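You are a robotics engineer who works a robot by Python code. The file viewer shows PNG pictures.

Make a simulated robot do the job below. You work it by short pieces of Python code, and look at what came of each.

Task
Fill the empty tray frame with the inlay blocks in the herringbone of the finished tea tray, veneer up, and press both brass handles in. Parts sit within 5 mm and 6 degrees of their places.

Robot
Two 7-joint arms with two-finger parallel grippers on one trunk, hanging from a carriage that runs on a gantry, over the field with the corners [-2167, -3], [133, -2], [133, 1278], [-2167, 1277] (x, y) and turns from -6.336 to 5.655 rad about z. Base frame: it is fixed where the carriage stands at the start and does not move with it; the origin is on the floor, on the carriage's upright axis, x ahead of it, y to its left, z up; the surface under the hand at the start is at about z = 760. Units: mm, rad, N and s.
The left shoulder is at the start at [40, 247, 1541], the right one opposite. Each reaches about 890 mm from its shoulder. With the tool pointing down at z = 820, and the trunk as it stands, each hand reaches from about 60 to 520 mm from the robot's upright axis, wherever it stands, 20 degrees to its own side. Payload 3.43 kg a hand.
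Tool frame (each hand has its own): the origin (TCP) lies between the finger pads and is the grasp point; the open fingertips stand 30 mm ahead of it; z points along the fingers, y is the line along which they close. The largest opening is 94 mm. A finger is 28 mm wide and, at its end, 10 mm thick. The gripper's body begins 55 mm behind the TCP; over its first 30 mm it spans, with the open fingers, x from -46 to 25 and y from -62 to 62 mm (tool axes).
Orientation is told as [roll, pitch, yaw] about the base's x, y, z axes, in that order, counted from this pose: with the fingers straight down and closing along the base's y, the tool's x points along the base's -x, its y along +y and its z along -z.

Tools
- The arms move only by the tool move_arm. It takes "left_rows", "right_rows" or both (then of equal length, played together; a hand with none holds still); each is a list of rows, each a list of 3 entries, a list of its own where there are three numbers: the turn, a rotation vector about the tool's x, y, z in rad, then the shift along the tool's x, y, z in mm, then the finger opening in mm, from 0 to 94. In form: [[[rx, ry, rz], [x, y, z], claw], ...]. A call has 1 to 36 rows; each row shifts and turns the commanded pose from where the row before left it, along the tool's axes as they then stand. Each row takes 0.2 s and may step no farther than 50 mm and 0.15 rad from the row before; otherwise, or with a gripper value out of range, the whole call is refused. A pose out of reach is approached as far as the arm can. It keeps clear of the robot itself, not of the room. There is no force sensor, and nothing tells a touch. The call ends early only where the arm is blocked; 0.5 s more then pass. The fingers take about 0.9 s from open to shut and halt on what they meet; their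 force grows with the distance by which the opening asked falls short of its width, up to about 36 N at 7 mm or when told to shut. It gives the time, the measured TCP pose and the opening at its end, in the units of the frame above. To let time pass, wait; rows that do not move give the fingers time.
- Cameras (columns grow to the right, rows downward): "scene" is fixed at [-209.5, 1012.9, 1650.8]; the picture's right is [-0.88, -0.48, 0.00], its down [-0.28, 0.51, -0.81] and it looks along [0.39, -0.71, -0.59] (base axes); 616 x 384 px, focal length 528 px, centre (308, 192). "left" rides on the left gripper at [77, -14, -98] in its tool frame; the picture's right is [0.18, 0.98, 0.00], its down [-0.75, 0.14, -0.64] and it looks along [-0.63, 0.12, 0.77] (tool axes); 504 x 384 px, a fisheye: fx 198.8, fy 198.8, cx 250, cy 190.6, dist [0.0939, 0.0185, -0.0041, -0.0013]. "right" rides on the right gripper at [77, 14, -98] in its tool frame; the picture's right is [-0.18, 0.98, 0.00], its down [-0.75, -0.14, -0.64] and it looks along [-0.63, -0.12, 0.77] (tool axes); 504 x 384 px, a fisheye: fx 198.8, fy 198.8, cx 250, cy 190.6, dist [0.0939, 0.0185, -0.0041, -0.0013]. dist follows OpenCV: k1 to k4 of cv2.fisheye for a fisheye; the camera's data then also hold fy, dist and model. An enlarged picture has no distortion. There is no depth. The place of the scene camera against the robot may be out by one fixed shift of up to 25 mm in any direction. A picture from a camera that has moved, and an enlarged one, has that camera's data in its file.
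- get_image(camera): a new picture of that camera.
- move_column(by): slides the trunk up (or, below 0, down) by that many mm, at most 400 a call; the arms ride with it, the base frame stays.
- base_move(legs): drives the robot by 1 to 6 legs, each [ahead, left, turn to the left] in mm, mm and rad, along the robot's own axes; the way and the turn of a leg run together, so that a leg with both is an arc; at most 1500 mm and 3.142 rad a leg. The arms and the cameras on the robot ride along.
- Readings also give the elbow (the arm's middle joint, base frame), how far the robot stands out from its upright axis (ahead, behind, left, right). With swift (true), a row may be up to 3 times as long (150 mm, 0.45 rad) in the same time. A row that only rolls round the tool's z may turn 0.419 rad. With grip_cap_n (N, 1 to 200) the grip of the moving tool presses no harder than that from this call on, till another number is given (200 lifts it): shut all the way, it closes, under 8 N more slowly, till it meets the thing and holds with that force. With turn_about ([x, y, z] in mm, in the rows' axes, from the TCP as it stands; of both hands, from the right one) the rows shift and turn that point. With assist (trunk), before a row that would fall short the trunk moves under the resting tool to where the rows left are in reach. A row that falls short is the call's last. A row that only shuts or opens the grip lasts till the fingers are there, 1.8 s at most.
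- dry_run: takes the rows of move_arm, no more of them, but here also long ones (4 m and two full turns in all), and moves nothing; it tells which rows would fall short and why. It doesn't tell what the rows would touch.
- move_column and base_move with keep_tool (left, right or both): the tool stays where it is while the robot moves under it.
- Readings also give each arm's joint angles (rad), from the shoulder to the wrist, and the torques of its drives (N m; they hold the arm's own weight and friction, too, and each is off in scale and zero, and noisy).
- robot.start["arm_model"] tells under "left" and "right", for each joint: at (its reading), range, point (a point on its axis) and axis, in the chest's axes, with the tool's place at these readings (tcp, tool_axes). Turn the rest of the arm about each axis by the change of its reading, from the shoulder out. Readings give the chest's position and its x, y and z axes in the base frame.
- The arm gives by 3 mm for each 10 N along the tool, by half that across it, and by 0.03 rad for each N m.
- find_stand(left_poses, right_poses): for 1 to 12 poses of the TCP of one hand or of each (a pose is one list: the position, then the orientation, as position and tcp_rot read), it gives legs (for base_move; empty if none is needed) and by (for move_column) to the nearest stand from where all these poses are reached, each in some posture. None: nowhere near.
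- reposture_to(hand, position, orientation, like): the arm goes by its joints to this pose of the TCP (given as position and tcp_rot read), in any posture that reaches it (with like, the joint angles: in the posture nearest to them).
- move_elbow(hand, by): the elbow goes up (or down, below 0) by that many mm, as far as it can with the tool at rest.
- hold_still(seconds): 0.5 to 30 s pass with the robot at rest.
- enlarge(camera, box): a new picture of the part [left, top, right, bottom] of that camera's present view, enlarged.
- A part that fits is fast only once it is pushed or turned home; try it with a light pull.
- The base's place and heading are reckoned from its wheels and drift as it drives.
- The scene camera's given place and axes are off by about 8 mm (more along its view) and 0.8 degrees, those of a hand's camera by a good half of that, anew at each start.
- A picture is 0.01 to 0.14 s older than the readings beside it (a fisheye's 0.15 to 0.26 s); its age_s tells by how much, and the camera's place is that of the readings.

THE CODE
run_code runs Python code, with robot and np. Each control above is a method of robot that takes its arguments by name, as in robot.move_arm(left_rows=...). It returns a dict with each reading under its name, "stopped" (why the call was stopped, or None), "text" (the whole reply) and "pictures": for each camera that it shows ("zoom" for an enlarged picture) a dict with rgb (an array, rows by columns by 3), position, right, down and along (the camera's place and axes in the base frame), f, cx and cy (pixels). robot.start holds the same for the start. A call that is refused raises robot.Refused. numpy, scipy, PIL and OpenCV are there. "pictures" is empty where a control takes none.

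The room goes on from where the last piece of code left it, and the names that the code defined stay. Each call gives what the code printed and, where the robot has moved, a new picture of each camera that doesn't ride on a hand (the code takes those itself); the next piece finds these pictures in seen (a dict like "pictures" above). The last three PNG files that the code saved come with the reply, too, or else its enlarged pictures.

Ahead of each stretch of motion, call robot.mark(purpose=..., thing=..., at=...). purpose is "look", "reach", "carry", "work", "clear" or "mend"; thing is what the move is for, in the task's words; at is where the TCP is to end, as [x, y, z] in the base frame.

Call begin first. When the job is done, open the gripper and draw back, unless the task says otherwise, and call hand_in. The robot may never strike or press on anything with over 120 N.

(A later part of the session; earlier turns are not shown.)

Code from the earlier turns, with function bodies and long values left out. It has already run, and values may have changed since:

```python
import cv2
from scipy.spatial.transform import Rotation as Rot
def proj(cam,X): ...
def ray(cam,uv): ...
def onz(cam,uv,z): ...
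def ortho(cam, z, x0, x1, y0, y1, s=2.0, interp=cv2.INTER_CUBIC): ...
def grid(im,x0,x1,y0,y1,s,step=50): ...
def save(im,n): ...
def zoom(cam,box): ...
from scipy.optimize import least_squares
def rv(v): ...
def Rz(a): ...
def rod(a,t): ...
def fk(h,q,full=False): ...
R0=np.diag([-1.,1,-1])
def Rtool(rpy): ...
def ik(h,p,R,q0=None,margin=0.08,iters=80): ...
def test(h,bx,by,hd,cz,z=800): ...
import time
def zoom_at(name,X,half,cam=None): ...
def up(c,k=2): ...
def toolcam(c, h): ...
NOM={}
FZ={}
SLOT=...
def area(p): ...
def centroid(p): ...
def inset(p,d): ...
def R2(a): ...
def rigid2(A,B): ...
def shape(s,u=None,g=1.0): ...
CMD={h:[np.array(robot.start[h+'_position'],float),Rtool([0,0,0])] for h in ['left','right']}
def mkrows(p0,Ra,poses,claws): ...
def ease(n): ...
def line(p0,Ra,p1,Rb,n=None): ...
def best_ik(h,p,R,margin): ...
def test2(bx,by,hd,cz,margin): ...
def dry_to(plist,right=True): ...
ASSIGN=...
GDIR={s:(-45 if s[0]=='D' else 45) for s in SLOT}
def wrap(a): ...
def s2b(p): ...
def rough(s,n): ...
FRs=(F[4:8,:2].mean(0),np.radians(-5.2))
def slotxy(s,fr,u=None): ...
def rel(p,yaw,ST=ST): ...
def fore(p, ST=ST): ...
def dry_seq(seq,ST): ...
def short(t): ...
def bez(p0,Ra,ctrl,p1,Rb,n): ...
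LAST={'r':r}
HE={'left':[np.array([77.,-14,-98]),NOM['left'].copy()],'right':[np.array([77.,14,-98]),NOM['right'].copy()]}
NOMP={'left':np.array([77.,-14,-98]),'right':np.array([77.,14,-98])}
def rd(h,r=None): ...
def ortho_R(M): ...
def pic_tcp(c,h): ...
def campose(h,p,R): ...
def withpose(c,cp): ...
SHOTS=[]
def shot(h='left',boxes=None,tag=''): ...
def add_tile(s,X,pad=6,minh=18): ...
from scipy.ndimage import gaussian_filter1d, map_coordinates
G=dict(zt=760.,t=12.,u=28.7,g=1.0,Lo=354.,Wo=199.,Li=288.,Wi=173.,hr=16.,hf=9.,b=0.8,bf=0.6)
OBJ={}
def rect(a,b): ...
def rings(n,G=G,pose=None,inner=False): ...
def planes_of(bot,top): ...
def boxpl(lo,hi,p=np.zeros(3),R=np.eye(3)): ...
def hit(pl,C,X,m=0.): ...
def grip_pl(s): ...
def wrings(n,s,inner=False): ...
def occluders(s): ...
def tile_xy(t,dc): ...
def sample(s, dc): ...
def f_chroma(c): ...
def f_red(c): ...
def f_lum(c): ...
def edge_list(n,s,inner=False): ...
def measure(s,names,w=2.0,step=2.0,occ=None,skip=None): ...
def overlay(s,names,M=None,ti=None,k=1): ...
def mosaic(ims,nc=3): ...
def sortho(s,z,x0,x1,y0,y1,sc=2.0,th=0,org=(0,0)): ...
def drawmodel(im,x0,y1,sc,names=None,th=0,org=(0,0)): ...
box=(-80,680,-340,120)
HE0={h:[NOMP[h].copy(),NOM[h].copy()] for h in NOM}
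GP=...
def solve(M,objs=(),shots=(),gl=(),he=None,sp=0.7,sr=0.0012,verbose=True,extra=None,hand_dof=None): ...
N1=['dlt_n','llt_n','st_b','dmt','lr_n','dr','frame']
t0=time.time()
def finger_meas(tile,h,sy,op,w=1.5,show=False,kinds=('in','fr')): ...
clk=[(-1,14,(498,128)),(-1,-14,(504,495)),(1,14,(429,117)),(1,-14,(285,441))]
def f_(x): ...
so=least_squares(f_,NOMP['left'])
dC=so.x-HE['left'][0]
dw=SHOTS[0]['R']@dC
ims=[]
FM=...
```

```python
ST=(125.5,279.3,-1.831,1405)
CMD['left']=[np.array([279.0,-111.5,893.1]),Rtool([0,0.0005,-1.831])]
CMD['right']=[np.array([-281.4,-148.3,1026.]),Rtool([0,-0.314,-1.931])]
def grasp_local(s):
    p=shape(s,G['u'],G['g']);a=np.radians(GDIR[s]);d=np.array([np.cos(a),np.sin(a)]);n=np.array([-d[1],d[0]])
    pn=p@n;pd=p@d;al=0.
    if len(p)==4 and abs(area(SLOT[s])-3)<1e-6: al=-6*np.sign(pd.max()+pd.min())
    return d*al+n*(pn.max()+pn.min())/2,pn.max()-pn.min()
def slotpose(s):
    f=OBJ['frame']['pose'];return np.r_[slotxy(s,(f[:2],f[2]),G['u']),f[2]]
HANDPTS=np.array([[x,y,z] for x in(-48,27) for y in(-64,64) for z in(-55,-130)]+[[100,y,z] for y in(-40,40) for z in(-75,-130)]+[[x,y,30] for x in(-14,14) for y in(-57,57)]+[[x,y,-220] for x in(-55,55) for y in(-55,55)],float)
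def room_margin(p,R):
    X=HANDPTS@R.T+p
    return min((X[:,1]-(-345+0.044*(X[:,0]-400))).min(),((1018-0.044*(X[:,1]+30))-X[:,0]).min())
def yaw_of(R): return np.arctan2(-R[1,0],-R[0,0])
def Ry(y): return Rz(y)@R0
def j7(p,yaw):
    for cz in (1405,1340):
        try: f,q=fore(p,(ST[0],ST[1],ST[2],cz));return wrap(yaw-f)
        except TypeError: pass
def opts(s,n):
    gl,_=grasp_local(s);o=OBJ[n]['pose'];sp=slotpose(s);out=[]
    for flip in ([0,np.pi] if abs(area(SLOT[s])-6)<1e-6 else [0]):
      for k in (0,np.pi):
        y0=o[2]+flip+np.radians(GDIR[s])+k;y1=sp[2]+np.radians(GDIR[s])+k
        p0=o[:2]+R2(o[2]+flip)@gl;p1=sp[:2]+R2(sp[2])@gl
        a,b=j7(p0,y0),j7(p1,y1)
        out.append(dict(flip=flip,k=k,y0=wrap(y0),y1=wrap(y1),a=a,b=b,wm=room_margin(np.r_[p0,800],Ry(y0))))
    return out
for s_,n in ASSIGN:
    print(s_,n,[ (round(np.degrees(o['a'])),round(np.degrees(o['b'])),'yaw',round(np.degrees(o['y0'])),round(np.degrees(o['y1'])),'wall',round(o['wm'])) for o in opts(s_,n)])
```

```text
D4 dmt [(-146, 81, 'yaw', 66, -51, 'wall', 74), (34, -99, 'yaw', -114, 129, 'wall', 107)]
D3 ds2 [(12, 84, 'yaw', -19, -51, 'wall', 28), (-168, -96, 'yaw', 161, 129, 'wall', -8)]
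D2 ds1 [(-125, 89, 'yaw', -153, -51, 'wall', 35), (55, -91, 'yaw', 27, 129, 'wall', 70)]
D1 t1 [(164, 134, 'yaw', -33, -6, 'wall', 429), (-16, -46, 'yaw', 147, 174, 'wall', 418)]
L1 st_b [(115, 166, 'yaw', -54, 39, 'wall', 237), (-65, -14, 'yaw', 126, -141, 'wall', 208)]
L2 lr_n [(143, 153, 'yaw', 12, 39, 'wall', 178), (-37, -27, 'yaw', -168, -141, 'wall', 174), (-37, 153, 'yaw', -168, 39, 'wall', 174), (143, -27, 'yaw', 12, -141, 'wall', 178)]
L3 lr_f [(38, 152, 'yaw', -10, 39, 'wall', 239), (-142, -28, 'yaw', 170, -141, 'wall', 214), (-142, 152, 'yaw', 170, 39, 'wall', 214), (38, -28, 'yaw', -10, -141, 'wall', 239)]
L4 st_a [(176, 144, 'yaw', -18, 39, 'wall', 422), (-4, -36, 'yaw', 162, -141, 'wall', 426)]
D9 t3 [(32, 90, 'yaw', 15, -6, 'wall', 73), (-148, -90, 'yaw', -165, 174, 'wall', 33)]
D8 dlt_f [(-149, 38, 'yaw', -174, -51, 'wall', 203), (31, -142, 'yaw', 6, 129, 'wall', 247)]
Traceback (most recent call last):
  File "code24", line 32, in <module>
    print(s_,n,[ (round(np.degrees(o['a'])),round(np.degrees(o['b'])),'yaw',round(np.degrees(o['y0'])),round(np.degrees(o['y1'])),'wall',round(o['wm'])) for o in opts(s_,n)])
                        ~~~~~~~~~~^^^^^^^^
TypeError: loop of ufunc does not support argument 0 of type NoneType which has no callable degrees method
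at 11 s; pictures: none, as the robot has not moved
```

```python
for n in N1: print(n,OBJ[n]['pose'].round(2))
def j7(p,yaw):
    for cz in (1405,1340):
        pr,_=rel([p[0],p[1],810],0,(ST[0],ST[1],ST[2],cz)); y=np.arctan2(pr[1]-247,pr[0])*0.6
        for mg in (0.05,0.0):
            q=best_ik('left',pr,Rz(y)@R0,mg)
            if q is not None: return wrap(yaw-(y-q[6]+ST[2]))
    return wrap(yaw-np.arctan2(p[1]-177,p[0]-354))
for s_,n in ASSIGN[10:]:
    print(s_,n,[ (round(np.degrees(o['a'])),round(np.degrees(o['b'])),'yaw',round(np.degrees(o['y0'])),round(np.degrees(o['y1'])),'wall',round(o['wm'])) for o in opts(s_,n)])
```

```text
dlt_n [62.15 11.39 -0.8 ]
llt_n [160.57  22.98  -1.62]
st_b [-31.64 -56.66  -1.73]
dmt [  53.6  -176.37    1.93]
lr_n [ 249.96 -106.28   -0.57]
dr [-2.77210937e+08 -9.66186251e+07 -6.21633025e+06]
frame [ 4.3053e+02  5.4660e+01 -1.0000e-01]
D7 dr [(-131, 40, 'yaw', 68, -51, 'wall', -84421089), (49, -140, 'yaw', -112, 129, 'wall', -84421054), (49, 40, 'yaw', -112, -51, 'wall', -84421054), (-131, -140, 'yaw', 68, 129, 'wall', -84421089)]
D5 dlt_n [(80, 48, 'yaw', -91, -51, 'wall', 313), (-100, -132, 'yaw', 89, 129, 'wall', 269)]
D6 t2 [(12, 95, 'yaw', 7, -6, 'wall', 49), (-168, -85, 'yaw', -173, 174, 'wall', 5)]
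L5 st_f [(165, 134, 'yaw', -173, 39, 'wall', 195), (-15, -46, 'yaw', 7, -141, 'wall', 239)]
L6 llt_n [(116, 123, 'yaw', -48, 39, 'wall', 300), (-64, -57, 'yaw', 132, -141, 'wall', 275)]
L7 llt_f [(-141, 105, 'yaw', -174, 39, 'wall', 182), (39, -75, 'yaw', 6, -141, 'wall', 226)]
L8 lmt [(-131, 107, 'yaw', -127, 39, 'wall', 106), (49, -73, 'yaw', 53, -141, 'wall', 120)]
at 11 s; pictures: none, as the robot has not moved
```

```python
OBJ['dr']['pose']=np.array([192.,-258,np.radians(49)])
_solve=solve
def solve(M,objs=(),shots=(),gl=(),he=None,**k):
    p0={n:OBJ[n]['pose'].copy() for n in objs};ex=k.pop('extra',None)
    def extra():
        o=[(OBJ[n]['pose'][:3]-p0[n][:3])/[10,10,0.2] for n in objs]+[np.zeros(1)]
        if ex:o.append(ex())
        return np.concatenate(o)
    return _solve(M,objs,shots,gl,he,extra=extra,**k)
def path(h,p1,R1,ctrl=(),dyaw=None,rot=(0.,1.),vmax=46,wmax=0.142,nmin=2):
    from scipy.special import comb
    p0,Ra=CMD[h];C=np.array([p0]+list(ctrl)+[p1],float);k=len(C)-1
    if dyaw is None: dyaw=wrap(yaw_of(R1)-yaw_of(Ra))
    else: dyaw=dyaw+wrap(yaw_of(R1)-yaw_of(Ra)-dyaw)
    w=Rot.from_matrix((Rz(dyaw)@Ra).T@R1).as_rotvec()
    ss=np.linspace(0,1,400);B=np.array([comb(k,i)*ss**i*(1-ss)**(k-i) for i in range(k+1)]).T@C
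    L=np.r_[0,np.cumsum(np.linalg.norm(np.diff(B,axis=0),axis=1))];Ln=L/max(L[-1],1e-9) if L[-1]>1e-6 else ss
    q=np.clip((Ln-rot[0])/(rot[1]-rot[0]),0,1);q=0.65*q+0.35*q*q*(3-2*q);ang=np.hypot(dyaw,np.linalg.norm(w))
    dt=np.maximum(np.diff(L)/vmax,np.diff(q)*ang/wmax)+1e-9
    if L[-1]>60:   # slower at both ends
        e=np.minimum(L[1:],L[-1]-L[:-1]);dt=np.maximum(dt,np.diff(L)/np.minimum(vmax,10+0.7*e))
    T=np.r_[0,np.cumsum(dt)];n=max(nmin,int(np.ceil(T[-1])));out=[]
    for t in (np.arange(1,n+1)/n if L[-1]>60 else ease(n))*T[-1]:
        qq=np.interp(t,T,q);out.append((np.array([np.interp(t,T,B[:,j]) for j in range(3)]),Rz(dyaw*qq)@Ra@rv(w*qq)))
    return out
CLAW={'left':94.,'right':86.5}
class Halt(Exception): pass
def run(h,ps,claws=None,check=True,minroom=15,**kw):
    if claws is None: claws=CLAW[h]
    if np.isscalar(claws): claws=[claws]*len(ps)
    rm=min(room_margin(p,R) for p,R in ps)
    if rm<minroom: raise Halt('too near a wall: %.0f'%rm)
    rows=mkrows(*CMD[h],ps,claws)
    if check:
        d=robot.dry_run(**{h+'_rows':rows[:36]})['text']
        if 'every row' not in d: raise Halt(d)
    for i in range(0,len(rows),36):
        r=robot.move_arm(**{h+'_rows':rows[i:i+36]},**kw);LAST['r']=r
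        if r['stopped'] or 'short' in r['text']:
            CMD[h]=list(rd(h));print(r['text']);raise Halt(str(r['stopped']))
    CMD[h]=[ps[-1][0].copy(),ps[-1][1].copy()];CLAW[h]=claws[-1];return r
def pick_pose(n,flip=0,k=0,depth=4.3):
    s=OBJ[n]['slot'];gl,wd=grasp_local(s);o=OBJ[n]['pose']
    return np.r_[o[:2]+R2(o[2]+flip)@gl,G['zt']+G['t']-depth+30],Ry(o[2]+flip+np.radians(GDIR[s])+k),wd
p,R,wd=pick_pose('dmt',0,np.pi);print(p,np.degrees(yaw_of(R)),wd)
robot.mark(purpose='reach',thing='inlay block (dark corner triangle)',at=p.tolist())
ph=p+[0,0,28]
ps=path('left',ph,R,ctrl=[ph+[0,0,50]])
r=run('left',ps,np.linspace(94,56,len(ps)-2).tolist()[1:]+[56]*3);print(len(ps),r['text'])
T2=[[x,y,x+90,y+90] for x in (80,165,250,335) for y in (0,85)]
s=shot(boxes=T2,tag='hover dmt');s['cmd']=[a.copy() for a in CMD['left']]
add_tile(s,rings('dmt')['mid'],pad=10)
tc=withpose(s['raw'],HE['left'])
s['ft']={sy:zoom_at('left',(0,sy*(s['open']/2+2),28),22,tc) for sy in (-1,1)}
save(up(s['raw']),'a.png');save(mosaic(overlay(s,N1,ti=[8],k=2)),'b.png')
```

```text
[  59.49645143 -179.04259061  798.81519916] -114.37506034018077 38.28582438564121
8 t: 13.5
left_position: [59.4, -177.9, 827.8]
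left_tcp_rot: [-0.004, 0.0, -1.993]
left_gripper_width: 56.2
left_joint angles: [0.22, -0.066, -0.394, 1.251, -0.288, -1.475, 0.522]
left_joint torques: [9.72, -6.69, 2.96, 5.08, 0.03, 0.13, -0.09]
left_elbow: [293.9, 88.6, 1083.2]
right_position: [-281.3, -148.9, 1025.9]
right_tcp_rot: [0.0, -0.314, -1.931]
right_gripper_width: 86.5
right_joint angles: [0.154, 0.058, 0.003, 1.871, 0.173, -1.716, -0.073]
right_joint torques: [14.46, 2.08, -1.05, 9.88, -0.16, 0.47, 0.06]
right_elbow: [-164.9, 229.0, 1075.2]
left joints allow a turn about the tool's z of: [5.76, -1.745]
trunk travel left (down, up): [-558.0, 223.0]
robot x, y, heading: [126.2, 279.0, -1.829]
stands out: [545.0, 94.0, 307.0, 342.0]
chest position: [125.5, 279.2, 1404.8]
chest axes: [[-0.2577, -0.9662, 0.0], [0.9662, -0.2577, 0.0], [0.0, 0.0, 1.0]]
at 14 s; pictures: scene, a.png
```

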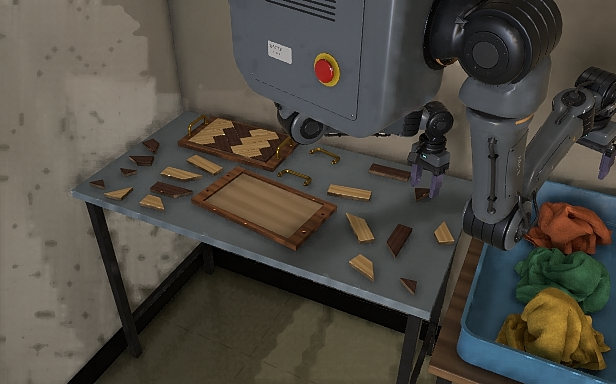

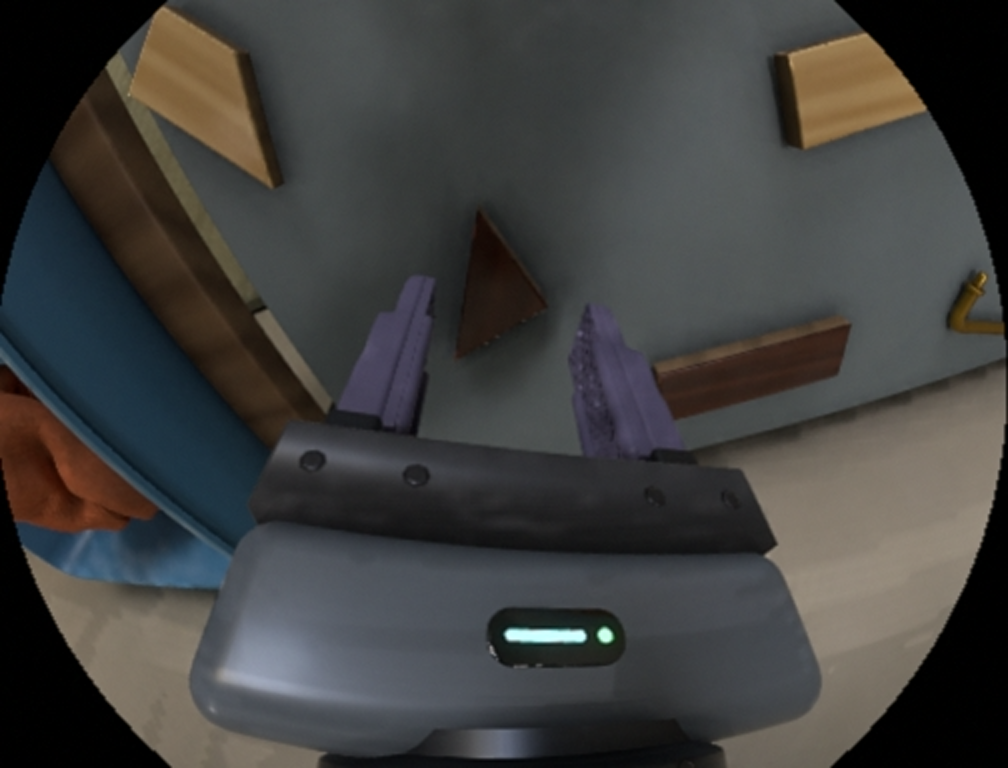

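```python
ims=[]
for sy in (-1,1):
    o,im=finger_meas(s['ft'][sy],'left',sy,56.1,show=True);FM+=o;ims.append(im)
save(np.hstack(ims),'a.png')
for w in (3,1.5,1.2):
    M=sum([measure(q,N1,w=w) for q in SHOTS],[])
    solve(M,N1,SHOTS,['zt','t','u','g','Lo','Li','hr','hf','fb','fx'],'left')
for q in SHOTS:
    r_=q['rd'];pos,Rt=fk('left',r_['left_joint angles']);pf=np.array([125.3,279.3,r_['chest position'][2]])+Rz(-1.8315)@pos
    print(q['tag'],q['p'].round(2),'prior',q['p0'].round(2),'fk',pf.round(2),q.get('cmd',[0])[0],np.degrees(Rot.from_matrix(q['R']@R0).as_euler('xyz')).round(2))
print([(m['n'],m['i'],m['lv'],m['e'].round(2)) for m in M if 'e' in m and np.abs(m['e']).max()>0.3])
save(overlay(s,N1,M,ti=[8],k=2)[0],'b.png')
```

```text
in -1 56.1 [ 0.09 -0.09] 0.13
fr -1 56.1 [0.05 0.05] 0.0
in 1 56.1 [-0.25 -0.25] 0.0
fr 1 56.1 [0.05 0.05] 0.05
edges 62 of 62 median |e| 0.082 max 1.79
{'zt': (760.18, 0.97), 't': (12.06, 0.12), 'u': (28.16, 0.09), 'g': (1.12, 0.08), 'Lo': (345.05, 1.29), 'Li': (281.88, 1.06), 'hr': (20.21, 0.7), 'hf': (12.64, 0.71), 'fb': (0.35, 0.12), 'fx': (14.02, 0.3)}
HE [ 0.64 -4.36 -4.88] [-0.55  0.71  0.29] sd [0.3825 0.1993 0.4258 0.001  0.001  0.0011]
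edges 62 of 62 median |e| 0.082 max 1.41
{'zt': (760.35, 0.97), 't': (12.2, 0.12), 'u': (28.16, 0.09), 'g': (1.2, 0.08), 'Lo': (344.47, 1.28), 'Li': (281.3, 1.05), 'hr': (20.13, 0.7), 'hf': (12.65, 0.7), 'fb': (0.34, 0.12), 'fx': (14.0, 0.3)}
HE [ 0.67 -4.31 -4.85] [-0.53  0.69  0.29] sd [0.381  0.1935 0.4253 0.001  0.001  0.0011]
edges 63 of 63 median |e| 0.083 max 1.22
{'zt': (760.45, 0.97), 't': (12.24, 0.12), 'u': (28.14, 0.09), 'g': (1.18, 0.08), 'Lo': (345.56, 1.27), 'Li': (282.1, 1.04), 'hr': (19.0, 0.66), 'hf': (11.57, 0.66), 'fb': (0.34, 0.12), 'fx': (14.0, 0.3)}
HE [ 0.61 -4.13 -4.93] [-0.47  0.72  0.31] sd [0.3817 0.196  0.4256 0.001  0.001  0.0011]
start [ 279.1  -112.16 1027.77] prior [ 278.52 -112.35 1028.01] fk [ 279.38 -111.37 1027.94] 0 [-3.0000e-02  6.0000e-02 -1.0472e+02]
low [ 277.81 -112.12  894.66] prior [ 278.99 -111.22  893.28] fk [ 279.73 -111.19  892.93] 0 [-5.0000e-02 -0.0000e+00 -1.0495e+02]
hover dmt [  59.64 -177.99  826.9 ] prior [  59.04 -178.7   828.04] fk [  60.08 -178.87  827.55] [  59.49645143 -179.04259061  826.81519916] [-2.4000e-01  8.0000e-02 -1.1438e+02]
[('dlt_n', 3, 'bot', array([-0.44,  0.13])), ('llt_n', 0, 'bot', array([-0.31, -0.23])), ('st_b', 1, 'bot', array([-0.52, -0.27])), ('st_b', 3, 'mid', array([-0.4 , -0.05])), ('dmt', 0, 'mid', array([-1.22, -1.13])), ('dmt', 2, 'mid', array([0.63, 0.53])), ('dr', 3, 'bot', array([-0.36, -0.51])), ('frame', 0, 'bot', array([0.69, 0.  ])), ('frame', 0, 'mid', array([0.1 , 0.97])), ('st_b', 0, 'bot', array([0.45, 0.62])), ('st_b', 2, 'mid', array([-0.45, -0.01])), ('frame', 0, 'bot', array([1.09, 0.05])), ('frame', 0, 'mid', array([-0.02,  0.76])), ('st_b', 3, 'mid', array([-0.68, -0.1 ])), ('dmt', 2, 'mid', array([-0.94, -0.62]))]
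at 14 s; pictures: a.png, b.png
```

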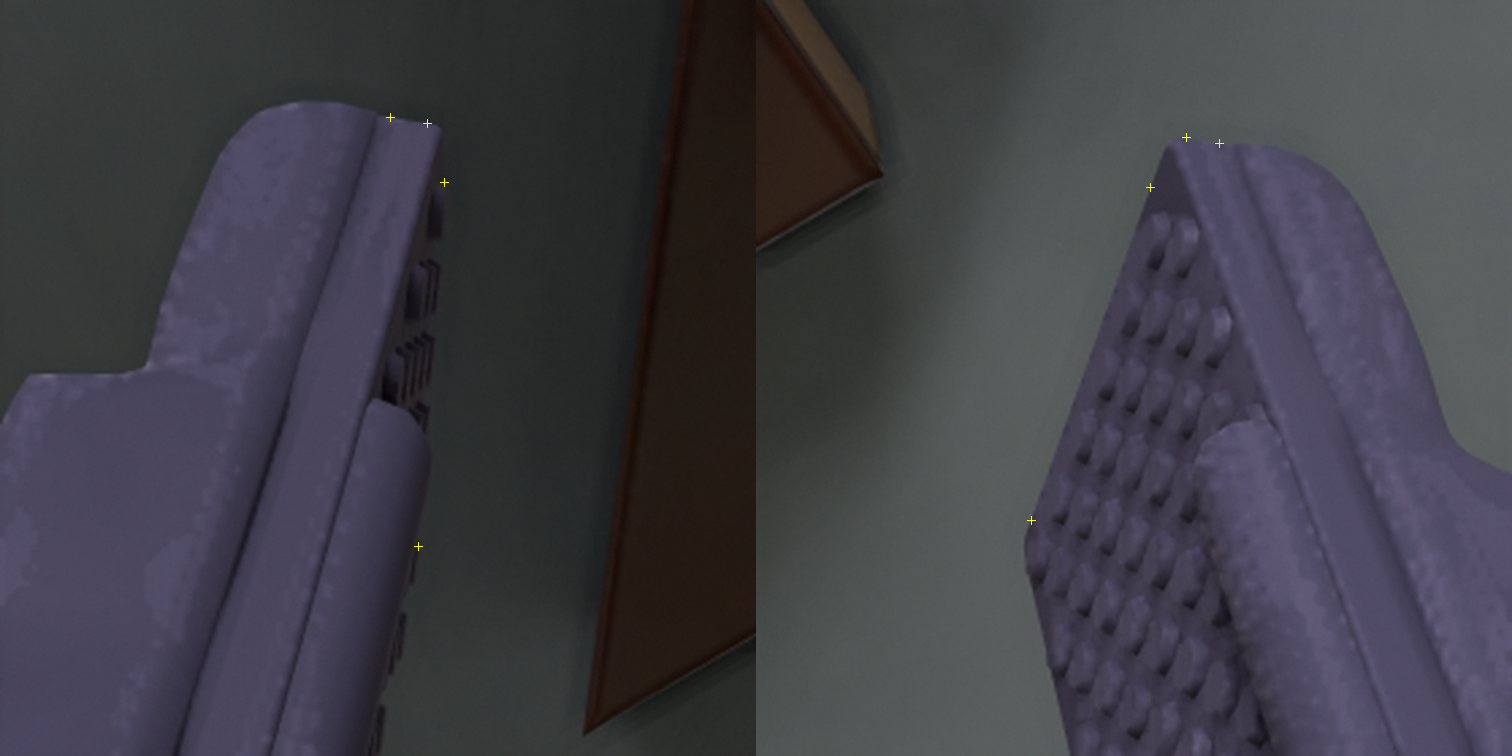

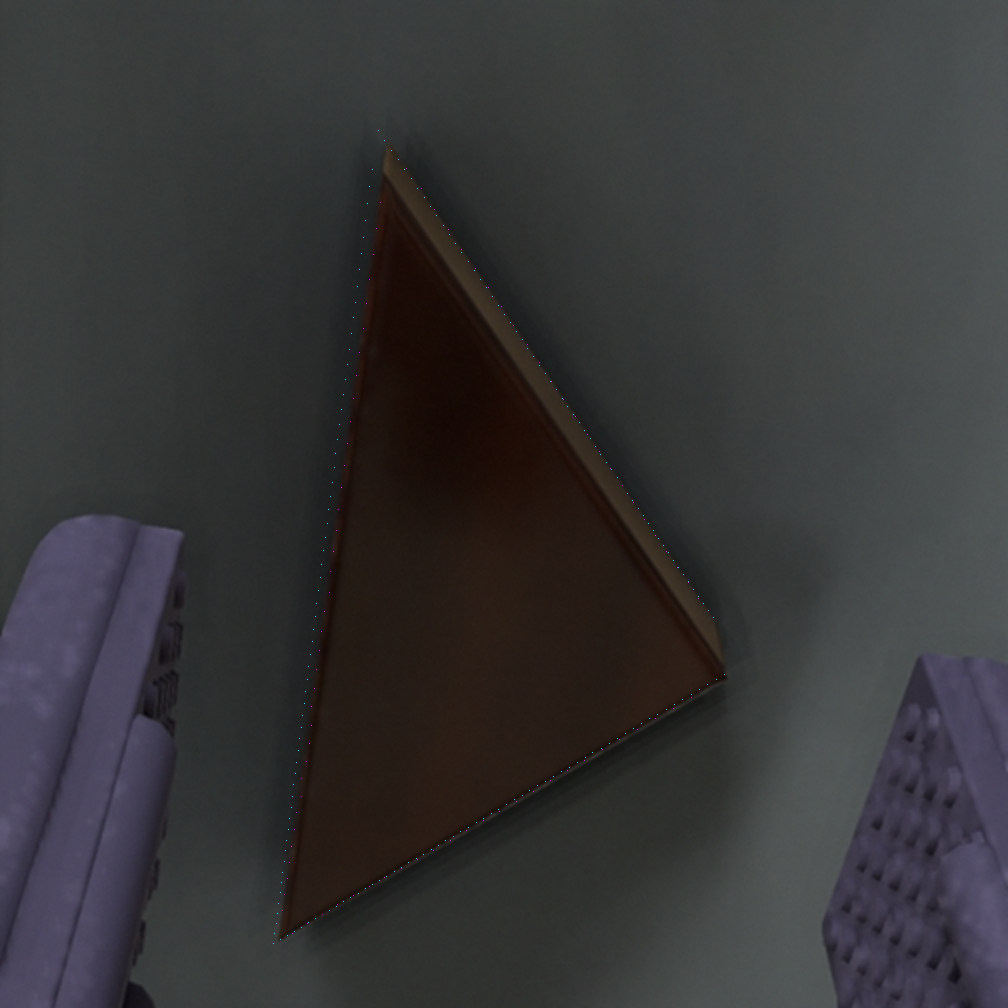

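```python
FM=[f for f in FM if not (f[1]=='in' and f[2]==-1 and f[3]<90)]
G['gr']=0.6;GP['gr']=(0.7,0.6)
def inset_e(p,ds):
    p=np.array(p,float);e=np.roll(p,-1,0)-p;e/=np.linalg.norm(e,axis=1,keepdims=True)
    n=np.c_[-e[:,1],e[:,0]];m=np.roll(n,1,0);dm=np.roll(ds,1);det=n[:,0]*m[:,1]-n[:,1]*m[:,0]
    return p+np.c_[(ds*m[:,1]-dm*n[:,1])/det,(dm*n[:,0]-ds*m[:,0])/det]
RIM={s_:np.array([ (a[0]==b[0] or a[1]==b[1]) for a,b in zip(p,p[1:]+p[:1])]) for s_,p in SLOT.items()}
CEN={s_:centroid(p) for s_,p in SLOT.items()}
def shape(s,u=None,g=None):
    u=u or G['u'];g=G['g'] if g is None else g
    return inset_e((np.array(SLOT[s],float)-CEN[s])*u,np.where(RIM[s],G['gr'],g/2))
def measure(s,names,w=2.0,step=3.0,occ=None,dbg=None):
    C,Rc=campose(s['h'],s['p'],s['R']);occ=occ or occluders(s);gp=grip_pl(s) if s['h']!='scene' else [];M=[];NS=61;h0=NS//2
    for n in names:
      for inner in ([False,True] if n=='frame' else [False]):
        r_,el=edge_list(n,s,inner);k=len(r_['bot']);upv=r_['mid'][0]-r_['bot'][0];upv/=np.linalg.norm(upv)
        for i,lv,nrm,slope in el:
            a,b=r_[lv][i],r_[lv][(i+1)%k];L=np.linalg.norm(b-a);e=(b-a)/L
            ts=np.arange(3.0,L-3.0,step*(1.6 if n=='frame' else 1));X=a+ts[:,None]*e
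            dist=np.linalg.norm(X-C,axis=1);m=np.cross(a-C,e);m/=np.linalg.norm(m)
            if m@nrm<0:m=-m
            ss=np.linspace(-w,w,NS);Pp=X[:,None]+ss[None,:,None]*m
            ok=np.ones(len(X),bool)
            for j in (0,h0,NS-1):
                for g_ in gp: ok&=~hit(g_,C,Pp[:,j],1.3)
                for key,pl in occ.items():
                    if key[0]!=n: ok&=~hit(pl,C,Pp[:,j],0.0)
            if n=='frame':
                for key,pl in occ.items():
                    if key[0]=='frame': ok&=~hit(pl,C,X+m*1.0+upv*0.5,-0.7)
            if not ok.any(): continue
            Pp=Pp[ok];dist=dist[ok];cols=[sample(s,(Pp+e*d-C)@Rc) for d in (-1.,-0.5,0,0.5,1.)]
            col=np.mean([c[0] for c in cols],0);pxmm=np.min([c[1] for c in cols],0)/(2*w);g_=pxmm>0.7
            if not g_.any(): continue
            col=col[g_];Pp=Pp[g_];pxmm=pxmm[g_];dist=dist[g_]
            on=OBJ[n].get('on')
            if n=='frame': f=f_red(col) if inner else f_chroma(col)+f_red(col)
            elif on=='table' or s.get('bg')=='table': f=f_chroma(col)
            else: f=None
            ds=ss[1]-ss[0];sig=max(0.55/np.median(pxmm)/ds,0.8)
            gc=np.linalg.norm(gaussian_filter1d(col,sig,axis=1,order=1,mode='nearest'),axis=2)
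            if f is None: sc=gc/(col.mean((1,2))[:,None]+20);thr=0.025
            else: sc=-gaussian_filter1d(f,sig*1.5,axis=1,order=1,mode='nearest');thr=0.012
            j=sc[:,1:-1].argmax(1)+1;ar=np.arange(len(j));pk=sc[ar,j]*sig*2.5;J=np.arange(NS)[None]
            near=np.abs(J-j[:,None])<=max(1.5*sig,1);j2=np.clip(np.where(near,gc,0).argmax(1),1,NS-2)
            if lv=='mid':   # the bevel may be the stronger edge: take the outer one
                bb=G['bf'] if n=='frame' else G['b'];wb=bb*(1-abs(slope))/np.hypot(1,slope)
                ismax=np.zeros_like(gc,bool);ismax[:,1:-1]=(gc[:,1:-1]>gc[:,:-2])&(gc[:,1:-1]>=gc[:,2:])
                dd=(J-j2[:,None])*ds;cand=ismax&(dd>0.45*wb)&(dd<1.35*wb+0.15)&(gc>0.25*gc[ar,j2][:,None])&(gc*sig*2.5>5)
                j2=np.where(cand.any(1),np.where(cand,gc,0).argmax(1),j2)
            y0,y1,y2=gc[ar,j2-1],gc[ar,j2],gc[ar,j2+1];den=y0-2*y1+y2
            off=np.where(den<-1e-9,np.clip(0.5*(y0-y2)/np.where(den<-1e-9,den,-1),-1,1),0)
            good=(pk>thr*2)&(j>1)&(j<NS-2);sj=ss[j2]+off*ds
            if dbg is not None: dbg.append((n,inner,i,lv,slope,col,sj,good,w))
            if good.sum()<3: continue
            Q=Pp[:,h0]+sj[:,None]*m;dc=(Q-C)@Rc;dc/=np.linalg.norm(dc,axis=1,keepdims=True)
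            M.append(dict(s=s,n=n,inner=inner,i=i,lv=lv,rays=dc[good],dist=dist[good],pxmm=pxmm[good],off=sj[good],sgn=np.sign(m@np.cross(a-C,b-C)),slope=slope))
    return M
def strips(dbg,H=200,gain=1.6,nc=8):
    ims=[]
    for n,inner,i,lv,slope,col,sj,good,w in dbg:
        im=cv2.resize(np.clip(col*gain,0,255).astype(np.uint8),(183,H),interpolation=cv2.INTER_NEAREST)
        for q,(x,g_) in enumerate(zip(sj,good)):
            if g_: cv2.circle(im,(int((x+w)/(2*w)*180+1.5),int((q+0.5)*H/len(sj))),1,(255,0,255),-1)
        im[::6,91]=(0,255,255);im=np.vstack([np.zeros((16,183,3),np.uint8),im]);cv2.putText(im,'%s%s %d %s %.2f'%(n,'-in' if inner else '',i,lv,slope),(2,12),0,0.4,(255,255,255),1)
        ims.append(np.pad(im,((0,2),(0,3),(0,0))))
    return mosaic(ims,nc)
for w in (2,1.5,1.5):
    dbg=[];M=sum([measure(q,N1,w=w,dbg=dbg if q is not SHOTS[0] else None) for q in SHOTS],[])
    solve(M,N1,SHOTS,['zt','t','u','g','gr','Lo','Li','hr','hf','fb','fx'],'left')
print([(m['n'],m['i'],m['lv'],m['e'].round(2)) for m in M if 'e' in m and np.abs(m['e']).max()>0.3])
save(strips(dbg,150),'a.png')
```

```text
edges 62 of 62 median |e| 0.057 max 2.33
{'zt': (761.18, 1.06), 't': (11.93, 0.12), 'u': (28.15, 0.09), 'g': (1.07, 0.07), 'gr': (0.15, 0.08), 'Lo': (345.35, 1.28), 'Li': (281.15, 1.05), 'hr': (18.29, 0.71), 'hf': (11.28, 0.71), 'fb': (0.56, 0.19), 'fx': (13.99, 0.3)}
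HE [ 0.78 -3.71 -5.74] [-0.31  0.79  0.35] sd [0.4281 0.2124 0.5972 0.0011 0.001  0.0011]
edges 61 of 61 median |e| 0.067 max 1.59
{'zt': (760.96, 1.06), 't': (11.64, 0.12), 'u': (28.21, 0.09), 'g': (1.14, 0.07), 'gr': (0.46, 0.06), 'Lo': (345.97, 1.28), 'Li': (281.84, 1.05), 'hr': (17.5, 0.69), 'hf': (10.34, 0.69), 'fb': (0.54, 0.19), 'fx': (14.0, 0.3)}
HE [ 1.35 -3.93 -5.28] [-0.39  0.52  0.33] sd [0.4295 0.2036 0.594  0.001  0.001  0.0011]
edges 61 of 61 median |e| 0.065 max 1.3
{'zt': (760.79, 1.06), 't': (11.78, 0.13), 'u': (28.22, 0.09), 'g': (1.17, 0.07), 'gr': (0.49, 0.06), 'Lo': (345.09, 1.28), 'Li': (281.09, 1.05), 'hr': (18.67, 0.69), 'hf': (11.54, 0.7), 'fb': (0.54, 0.19), 'fx': (13.99, 0.3)}
HE [ 1.26 -3.99 -5.29] [-0.41  0.55  0.32] sd [0.4292 0.2032 0.5941 0.001  0.001  0.0011]
[('st_b', 0, 'bot', array([0.3 , 0.32])), ('st_b', 1, 'bot', array([-0.34, -0.24])), ('dmt', 2, 'mid', array([1.3 , 1.19])), ('lr_n', 2, 'mid', array([0.31, 0.06])), ('frame', 0, 'bot', array([1.26, 0.11])), ('frame', 0, 'mid', array([0.31, 1.22])), ('frame', 3, 'bot', array([-0.48, -0.04])), ('dlt_n', 2, 'bot', array([-0.18,  0.36])), ('st_b', 2, 'mid', array([-0.6 ,  0.05])), ('dmt', 2, 'mid', array([0.99, 1.  ])), ('frame', 0, 'bot', array([1.28, 0.  ])), ('frame', 0, 'mid', array([-0.01,  1.15])), ('st_b', 3, 'mid', array([-0.3,  0. ])), ('dmt', 2, 'mid', array([-0.31, -0.12]))]
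at 14 s; pictures: a.png
```

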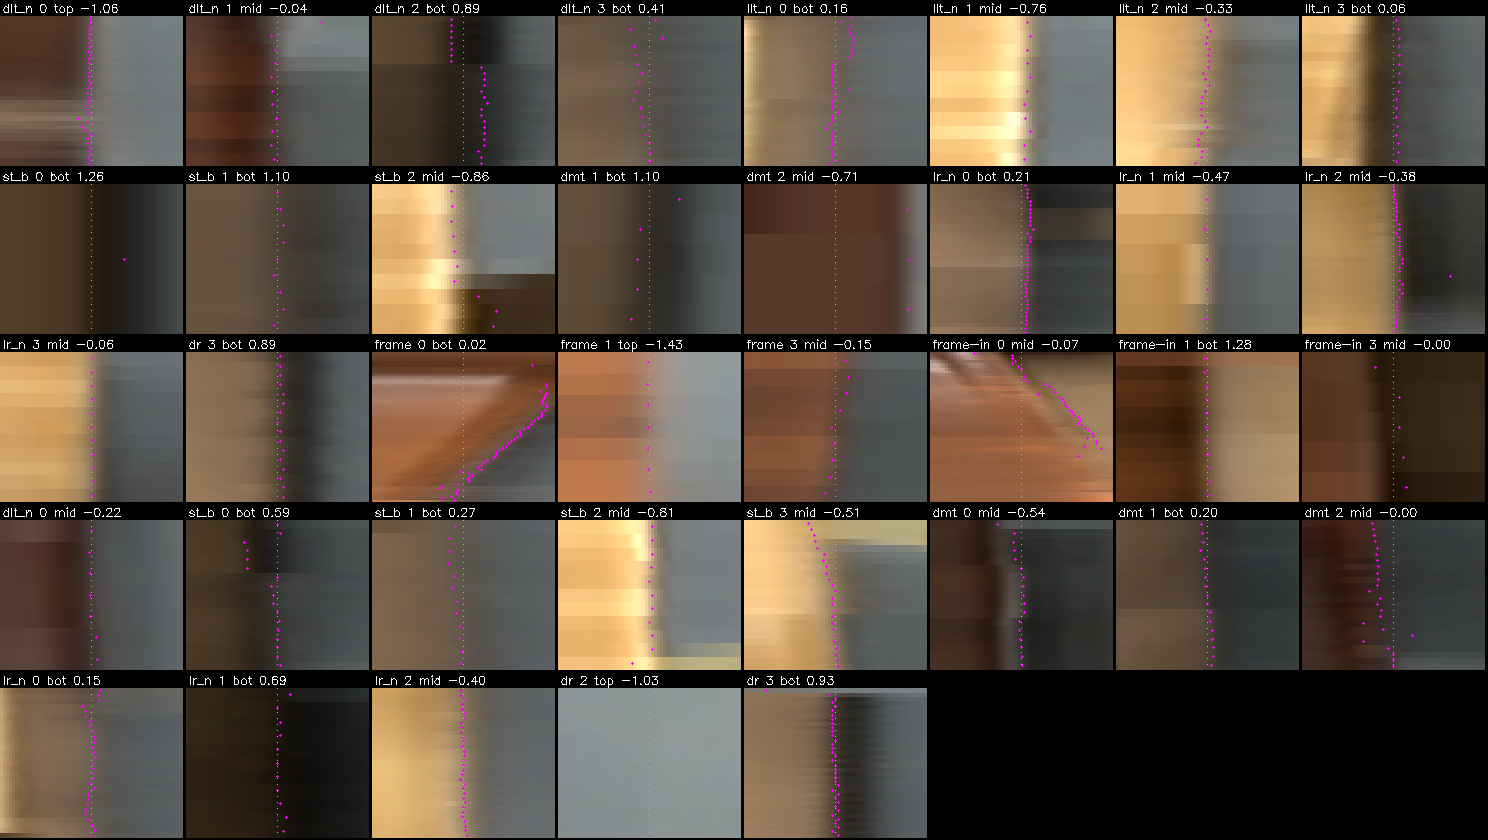

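```python
def reduce_edge(m):
    r_=m['rays'];wt=np.ones(len(r_));sg=np.sqrt((0.15/m['pxmm'])**2+0.04**2)
    for it in range(8):
        nn=np.linalg.svd(r_*(np.sqrt(wt)*m['dist']/sg)[:,None],full_matrices=False)[2][2];e=(r_@nn)*m['dist'];wt=1/(1+(e/(1.5*sg+0.03))**2)**(1 if it<4 else 2)
    inl=np.abs(e)<2.5*sg+0.06;m['inl']=inl.mean();m['two']=None
    if inl.sum()>=3 and inl.mean()>0.45:
        q=r_[inl];q=q-np.outer(q@nn,nn);k=len(q);a,b=int(k*0.15),k-1-int(k*0.15)
        pm=np.median(m['pxmm']);sig=np.sqrt((0.3/pm)**2+0.06**2+np.mean(e[inl]**2)*2/k+(0.5/k)**2)
        if m['lv']=='bot' and m['n']!='frame': sig=np.hypot(sig,0.1)
        if abs(m['slope'])<0.06: sig=np.hypot(sig,0.1)
        m['two']=(q[[a,b]],m['dist'][inl][[a,b]],sig)
def solve(M,objs=(),shots=(),gl=(),he=None,sp=0.7,sr=0.0012,verbose=True,extra=None,hand_dof=None,osig=10.):
    idx=[];x0=[];p0={n:OBJ[n]['pose'].copy() for n in objs}
    for n in objs:
        for j in (range(3) if len(OBJ[n]['pose'])==3 else (hand_dof or range(6))): idx.append(('o',n,j));x0.append(OBJ[n]['pose'][j])
    for k in gl: idx.append(('g',k,0));x0.append(G[k])
    for si,s in enumerate(shots):
        d=np.r_[s['p']-s['p0'],Rot.from_matrix(s['R']@s['R0'].T).as_rotvec()]
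        for j in range(6): idx.append(('s',si,j));x0.append(d[j])
    if he:
        d=np.r_[HE[he][0]-HE0[he][0],Rot.from_matrix(HE[he][1]@HE0[he][1].T).as_rotvec()]
        for j in range(6): idx.append(('h',he,j));x0.append(d[j])
    x0=np.array(x0);sc=np.array([0.01 if (a=='o' and j in (2,4,5)) or (a in 'sh' and j>=3) else 1. for a,_,j in idx])
    for m in M:
        if 'two' not in m: reduce_edge(m)
    red=[m for m in M if m['two'] is not None];ne=len(red)
    RAY=np.array([m['two'][0] for m in red]);DS=np.array([m['two'][1]*m['sgn'] for m in red]);SG=np.array([m['two'][2] for m in red])[:,None]
    keys=[(m.get('ob',m['n']),m['inner']) for m in red];cache={}
    def apply(x):
        ds={};dh=np.zeros(6)
        for (a,n,j),v in zip(idx,x):
            if a=='o':OBJ[n]['pose'][j]=v
            elif a=='g':G[n]=v
            elif a=='s':ds.setdefault(n,np.zeros(6))[j]=v
            else:dh[j]=v
        for si,d in ds.items(): s=shots[si];s['p']=s['p0']+d[:3];s['R']=rv(d[3:])@s['R0']
        if he: HE[he]=[HE0[he][0]+dh[:3],rv(dh[3:])@HE0[he][1]]
        return ds,dh
    def res(x):
        ds,dh=apply(x);cc={};A=np.zeros((ne,3));B=np.zeros((ne,3));RC=np.zeros((ne,3,3));gk=tuple(G.values());loc={}
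        for k,(m,key) in enumerate(zip(red,keys)):
            s=m['s'];n=key[0]
            if key not in loc:
                kk=(key,OBJ[n]['pose'].tobytes(),gk)
                if kk not in cache: cache[kk]=rings(n,G,None,key[1])
                loc[key]=cache[kk]
            q=loc[key][m['lv']]
            if OBJ[n].get('on')=='hand': C,Rc=HE[s['h']]
            else:
                if id(s) not in cc: cc[id(s)]=campose(s['h'],s['p'],s['R'])
                C,Rc=cc[id(s)]
            A[k]=q[m['i']]-C;B[k]=q[(m['i']+1)%len(q)]-C;RC[k]=Rc
        nn=np.cross(A,B);nn/=np.linalg.norm(nn,axis=1,keepdims=True)
        ee=np.einsum('kaj,kj->ka',RAY,np.einsum('ki,kij->kj',nn,RC))*DS;out=[(ee/SG).ravel()]
        for si,d in ds.items(): out.append(d[:3]/shots[si].get('sp',sp));out.append(d[3:]/shots[si].get('sr',sr))
        for k in gl: out.append([(G[k]-GP[k][0])/GP[k][1]])
        for n in objs:
            out.append((OBJ[n]['pose'][:3]-p0[n][:3])/[osig,osig,osig/50])
            if len(OBJ[n]['pose'])==6: out.append(OBJ[n]['pose'][4:]/0.01);out.append([(OBJ[n]['pose'][3]-OBJ[n].get('z0',p0[n][3]))/0.5])
        if he:
            out.append(dh[:3]/4);out.append(dh[3:]/0.01);C,Rc=HE[he]
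            for hh,kind,sy,op,rays in FM:
                if hh!=he: continue
                y=sy*(op/2+G['fb'])
                a,b=(np.array([14,y,30.]),np.array([-14,y,30.])) if kind=='in' else (np.array([G['fx'],y,30.]),np.array([G['fx'],y+sy*8,30.]))
                nn=np.cross(a-C,b-C);nn/=np.linalg.norm(nn);out.append(rays@(Rc.T@nn)*150/0.1)
        if extra: out.append(extra())
        return np.concatenate(out),ee
    x=x0.copy()
    for c in (30,10,5,3,2,2):
        r0,_=res(x);J=np.zeros((len(r0),len(x)))
        for j in range(len(x)):
            xx=x.copy();xx[j]+=sc[j]*1e-3;J[:,j]=(res(xx)[0]-r0)/(sc[j]*1e-3)
        dx=np.zeros(len(x))
        for _ in range(8):
            rr=r0+J@dx;wt=np.ones(len(r0));wt[:2*ne]=1/(1+(rr[:2*ne]/c)**2);H=J.T@(J*wt[:,None])+1e-9*np.eye(len(x));dx=-np.linalg.solve(H,J.T@(wt*r0))
        x=x+dx
    _,ee=res(x)
    for m,e in zip(red,ee): m['e']=e
    SD={k:v for k,v in zip(idx,np.sqrt(np.diag(np.linalg.inv(H))))}
    if verbose:
        print('edges',len(red),'of',len(M),'median |e|',np.median(np.abs(ee)).round(3),'max',np.max(np.abs(ee)).round(2))
        if gl: print({k:(round(float(G[k]),2),round(float(SD[('g',k,0)]),2)) for k in gl})
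        if he: print('HE',(HE[he][0]-HE0[he][0]).round(2),np.degrees(Rot.from_matrix(HE[he][1]@HE0[he][1].T).as_rotvec()).round(2),'sd',np.array([SD[('h',he,j)] for j in range(6)]).round(4))
    return SD
def bad(M,t=0.3): return [(m['s']['tag'],m['n'],m['inner'],m['i'],m['lv'],m['e'].round(2).tolist()) for m in M if 'e' in m and np.abs(m['e']).max()>t]
for w in (4,2,1.5):
    dbg=[];M=sum([measure(q,N1,w=w,dbg=dbg if q is not SHOTS[0] else None) for q in SHOTS],[])
    solve(M,N1,SHOTS,['zt','t','u','g','gr','Lo','Li','Wo','hr','hf','fb','fx'],'left')
print(bad(M))
save(strips(dbg,150),'a.png')
```

```text
edges 62 of 63 median |e| 0.059 max 2.65
{'zt': (759.77, 1.13), 't': (11.77, 0.19), 'u': (28.29, 0.09), 'g': (1.17, 0.11), 'gr': (0.49, 0.09), 'Lo': (348.21, 1.48), 'Li': (283.15, 1.22), 'Wo': (199.66, 0.22), 'hr': (16.45, 0.92), 'hf': (9.58, 0.92), 'fb': (0.48, 0.22), 'fx': (13.99, 0.3)}
HE [ 1.67 -3.96 -4.81] [-0.41  0.33  0.33] sd [0.477  0.253  0.6943 0.0013 0.0013 0.0014]
edges 62 of 62 median |e| 0.056 max 1.87
{'zt': (759.78, 1.13), 't': (11.74, 0.19), 'u': (28.28, 0.09), 'g': (1.12, 0.11), 'gr': (0.53, 0.09), 'Lo': (348.05, 1.49), 'Li': (283.51, 1.23), 'Wo': (199.6, 0.22), 'hr': (16.48, 0.94), 'hf': (9.41, 0.93), 'fb': (0.48, 0.22), 'fx': (13.99, 0.3)}
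HE [ 1.66 -3.86 -4.85] [-0.38  0.33  0.35] sd [0.4783 0.2531 0.6942 0.0013 0.0014 0.0014]
edges 61 of 61 median |e| 0.054 max 1.53
{'zt': (759.86, 1.13), 't': (11.57, 0.19), 'u': (28.28, 0.09), 'g': (1.07, 0.11), 'gr': (0.51, 0.09), 'Lo': (348.08, 1.48), 'Li': (283.73, 1.22), 'Wo': (199.65, 0.22), 'hr': (16.1, 0.93), 'hf': (8.94, 0.93), 'fb': (0.49, 0.22), 'fx': (13.99, 0.3)}
HE [ 1.74 -3.81 -4.82] [-0.36  0.3   0.36] sd [0.4788 0.2523 0.6937 0.0013 0.0014 0.0014]
[('start', 'llt_n', False, 0, 'bot', [-0.37, -0.03]), ('start', 'st_b', False, 0, 'bot', [0.52, 0.52]), ('low', 'dlt_n', False, 2, 'bot', [-0.13, 0.42]), ('low', 'st_b', False, 2, 'mid', [-0.43, 0.18]), ('low', 'dmt', False, 2, 'mid', [1.52, 1.53])]
at 14 s; pictures: a.png
```

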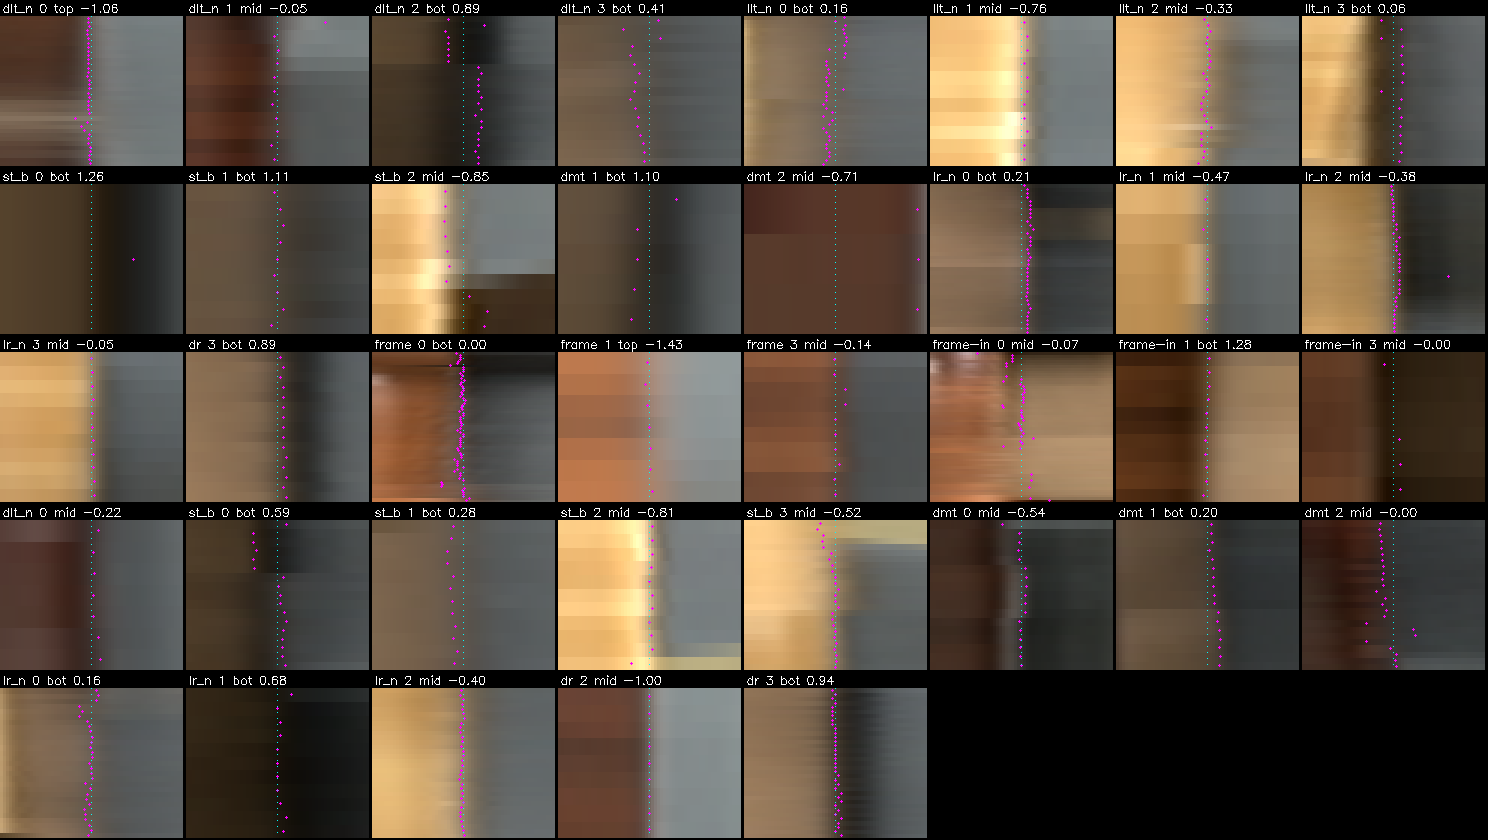

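```python
o=OBJ['dmt']['pose'];ims=[]
for q in SHOTS:
    im=sortho(q,G['zt']+G['t']-0.8,o[0]-35,o[0]+40,o[1]-45,o[1]+50,6.5)
    im=np.clip(im*1.8,0,255).astype(np.uint8);ims.append(drawmodel(im,o[0]-35,o[1]+50,6.5,['dmt']))
save(np.hstack(ims),'a.png')
for q in SHOTS: print(q['tag'],(q['p']-q['p0']).round(2),np.degrees(Rot.from_matrix(q['R']@q['R0'].T).as_rotvec()).round(2))
print([(m['s']['tag'],m['i'],m['lv'],m['e'].round(2)) for m in M if m['n']=='dmt' and 'e' in m])
```

```text
start [ 1.12  0.89 -0.27] [0.06 0.03 0.21]
low [-0.97 -0.9   0.78] [-0.02  0.02 -0.05]
hover dmt [-0.15  0.01 -0.5 ] [-0.04 -0.04 -0.15]
[('start', 1, 'bot', array([-0.14, -0.1 ])), ('low', 1, 'bot', array([-0.17, -0.28])), ('low', 2, 'mid', array([1.52, 1.53])), ('hover dmt', 0, 'mid', array([-0.  , -0.01])), ('hover dmt', 1, 'bot', array([0.06, 0.19])), ('hover dmt', 2, 'mid', array([-0.16,  0.  ]))]
at 14 s; pictures: a.png
```

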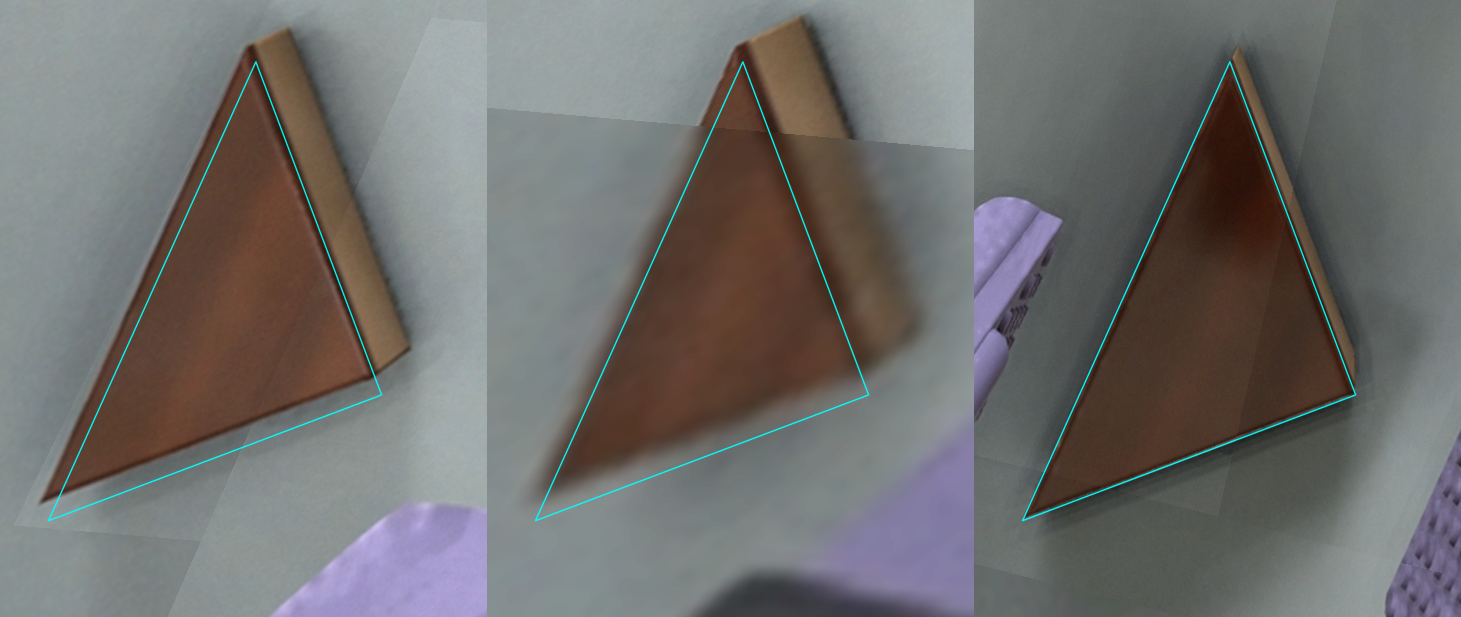

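```python
box=(-70,330,-300,10)
for k,nm in ((0,'a.png'),(2,'b.png')):
    im=sortho(SHOTS[k],G['zt']+G['t']-0.8,*box,3.4);im=np.clip(im*1.4,0,255).astype(np.uint8)
    save(drawmodel(im,box[0],box[3],3.4),nm)
for q in SHOTS: print(q['tag'],[(m['n'],m['i']) for m in M if m['s'] is q and 'e' in m])
```

```text
start [('dlt_n', 0), ('dlt_n', 1), ('dlt_n', 2), ('dlt_n', 3), ('llt_n', 0), ('llt_n', 1), ('llt_n', 2), ('llt_n', 3), ('st_b', 0), ('st_b', 1), ('st_b', 2), ('st_b', 3), ('dmt', 1), ('lr_n', 0), ('lr_n', 1), ('lr_n', 2), ('lr_n', 3), ('dr', 1), ('dr', 3), ('frame', 0), ('frame', 1), ('frame', 3), ('frame', 0), ('frame', 1), ('frame', 3)]
low [('dlt_n', 0), ('dlt_n', 1), ('dlt_n', 2), ('dlt_n', 3), ('llt_n', 0), ('llt_n', 1), ('llt_n', 2), ('llt_n', 3), ('st_b', 1), ('st_b', 2), ('dmt', 1), ('dmt', 2), ('lr_n', 0), ('lr_n', 1), ('lr_n', 2), ('lr_n', 3), ('dr', 3), ('frame', 0), ('frame', 1), ('frame', 3), ('frame', 0), ('frame', 1), ('frame', 3)]
hover dmt [('dlt_n', 0), ('st_b', 0), ('st_b', 1), ('st_b', 2), ('st_b', 3), ('dmt', 0), ('dmt', 1), ('dmt', 2), ('lr_n', 0), ('lr_n', 1), ('lr_n', 2), ('dr', 2), ('dr', 3)]
at 14 s; pictures: a.png, b.png
```

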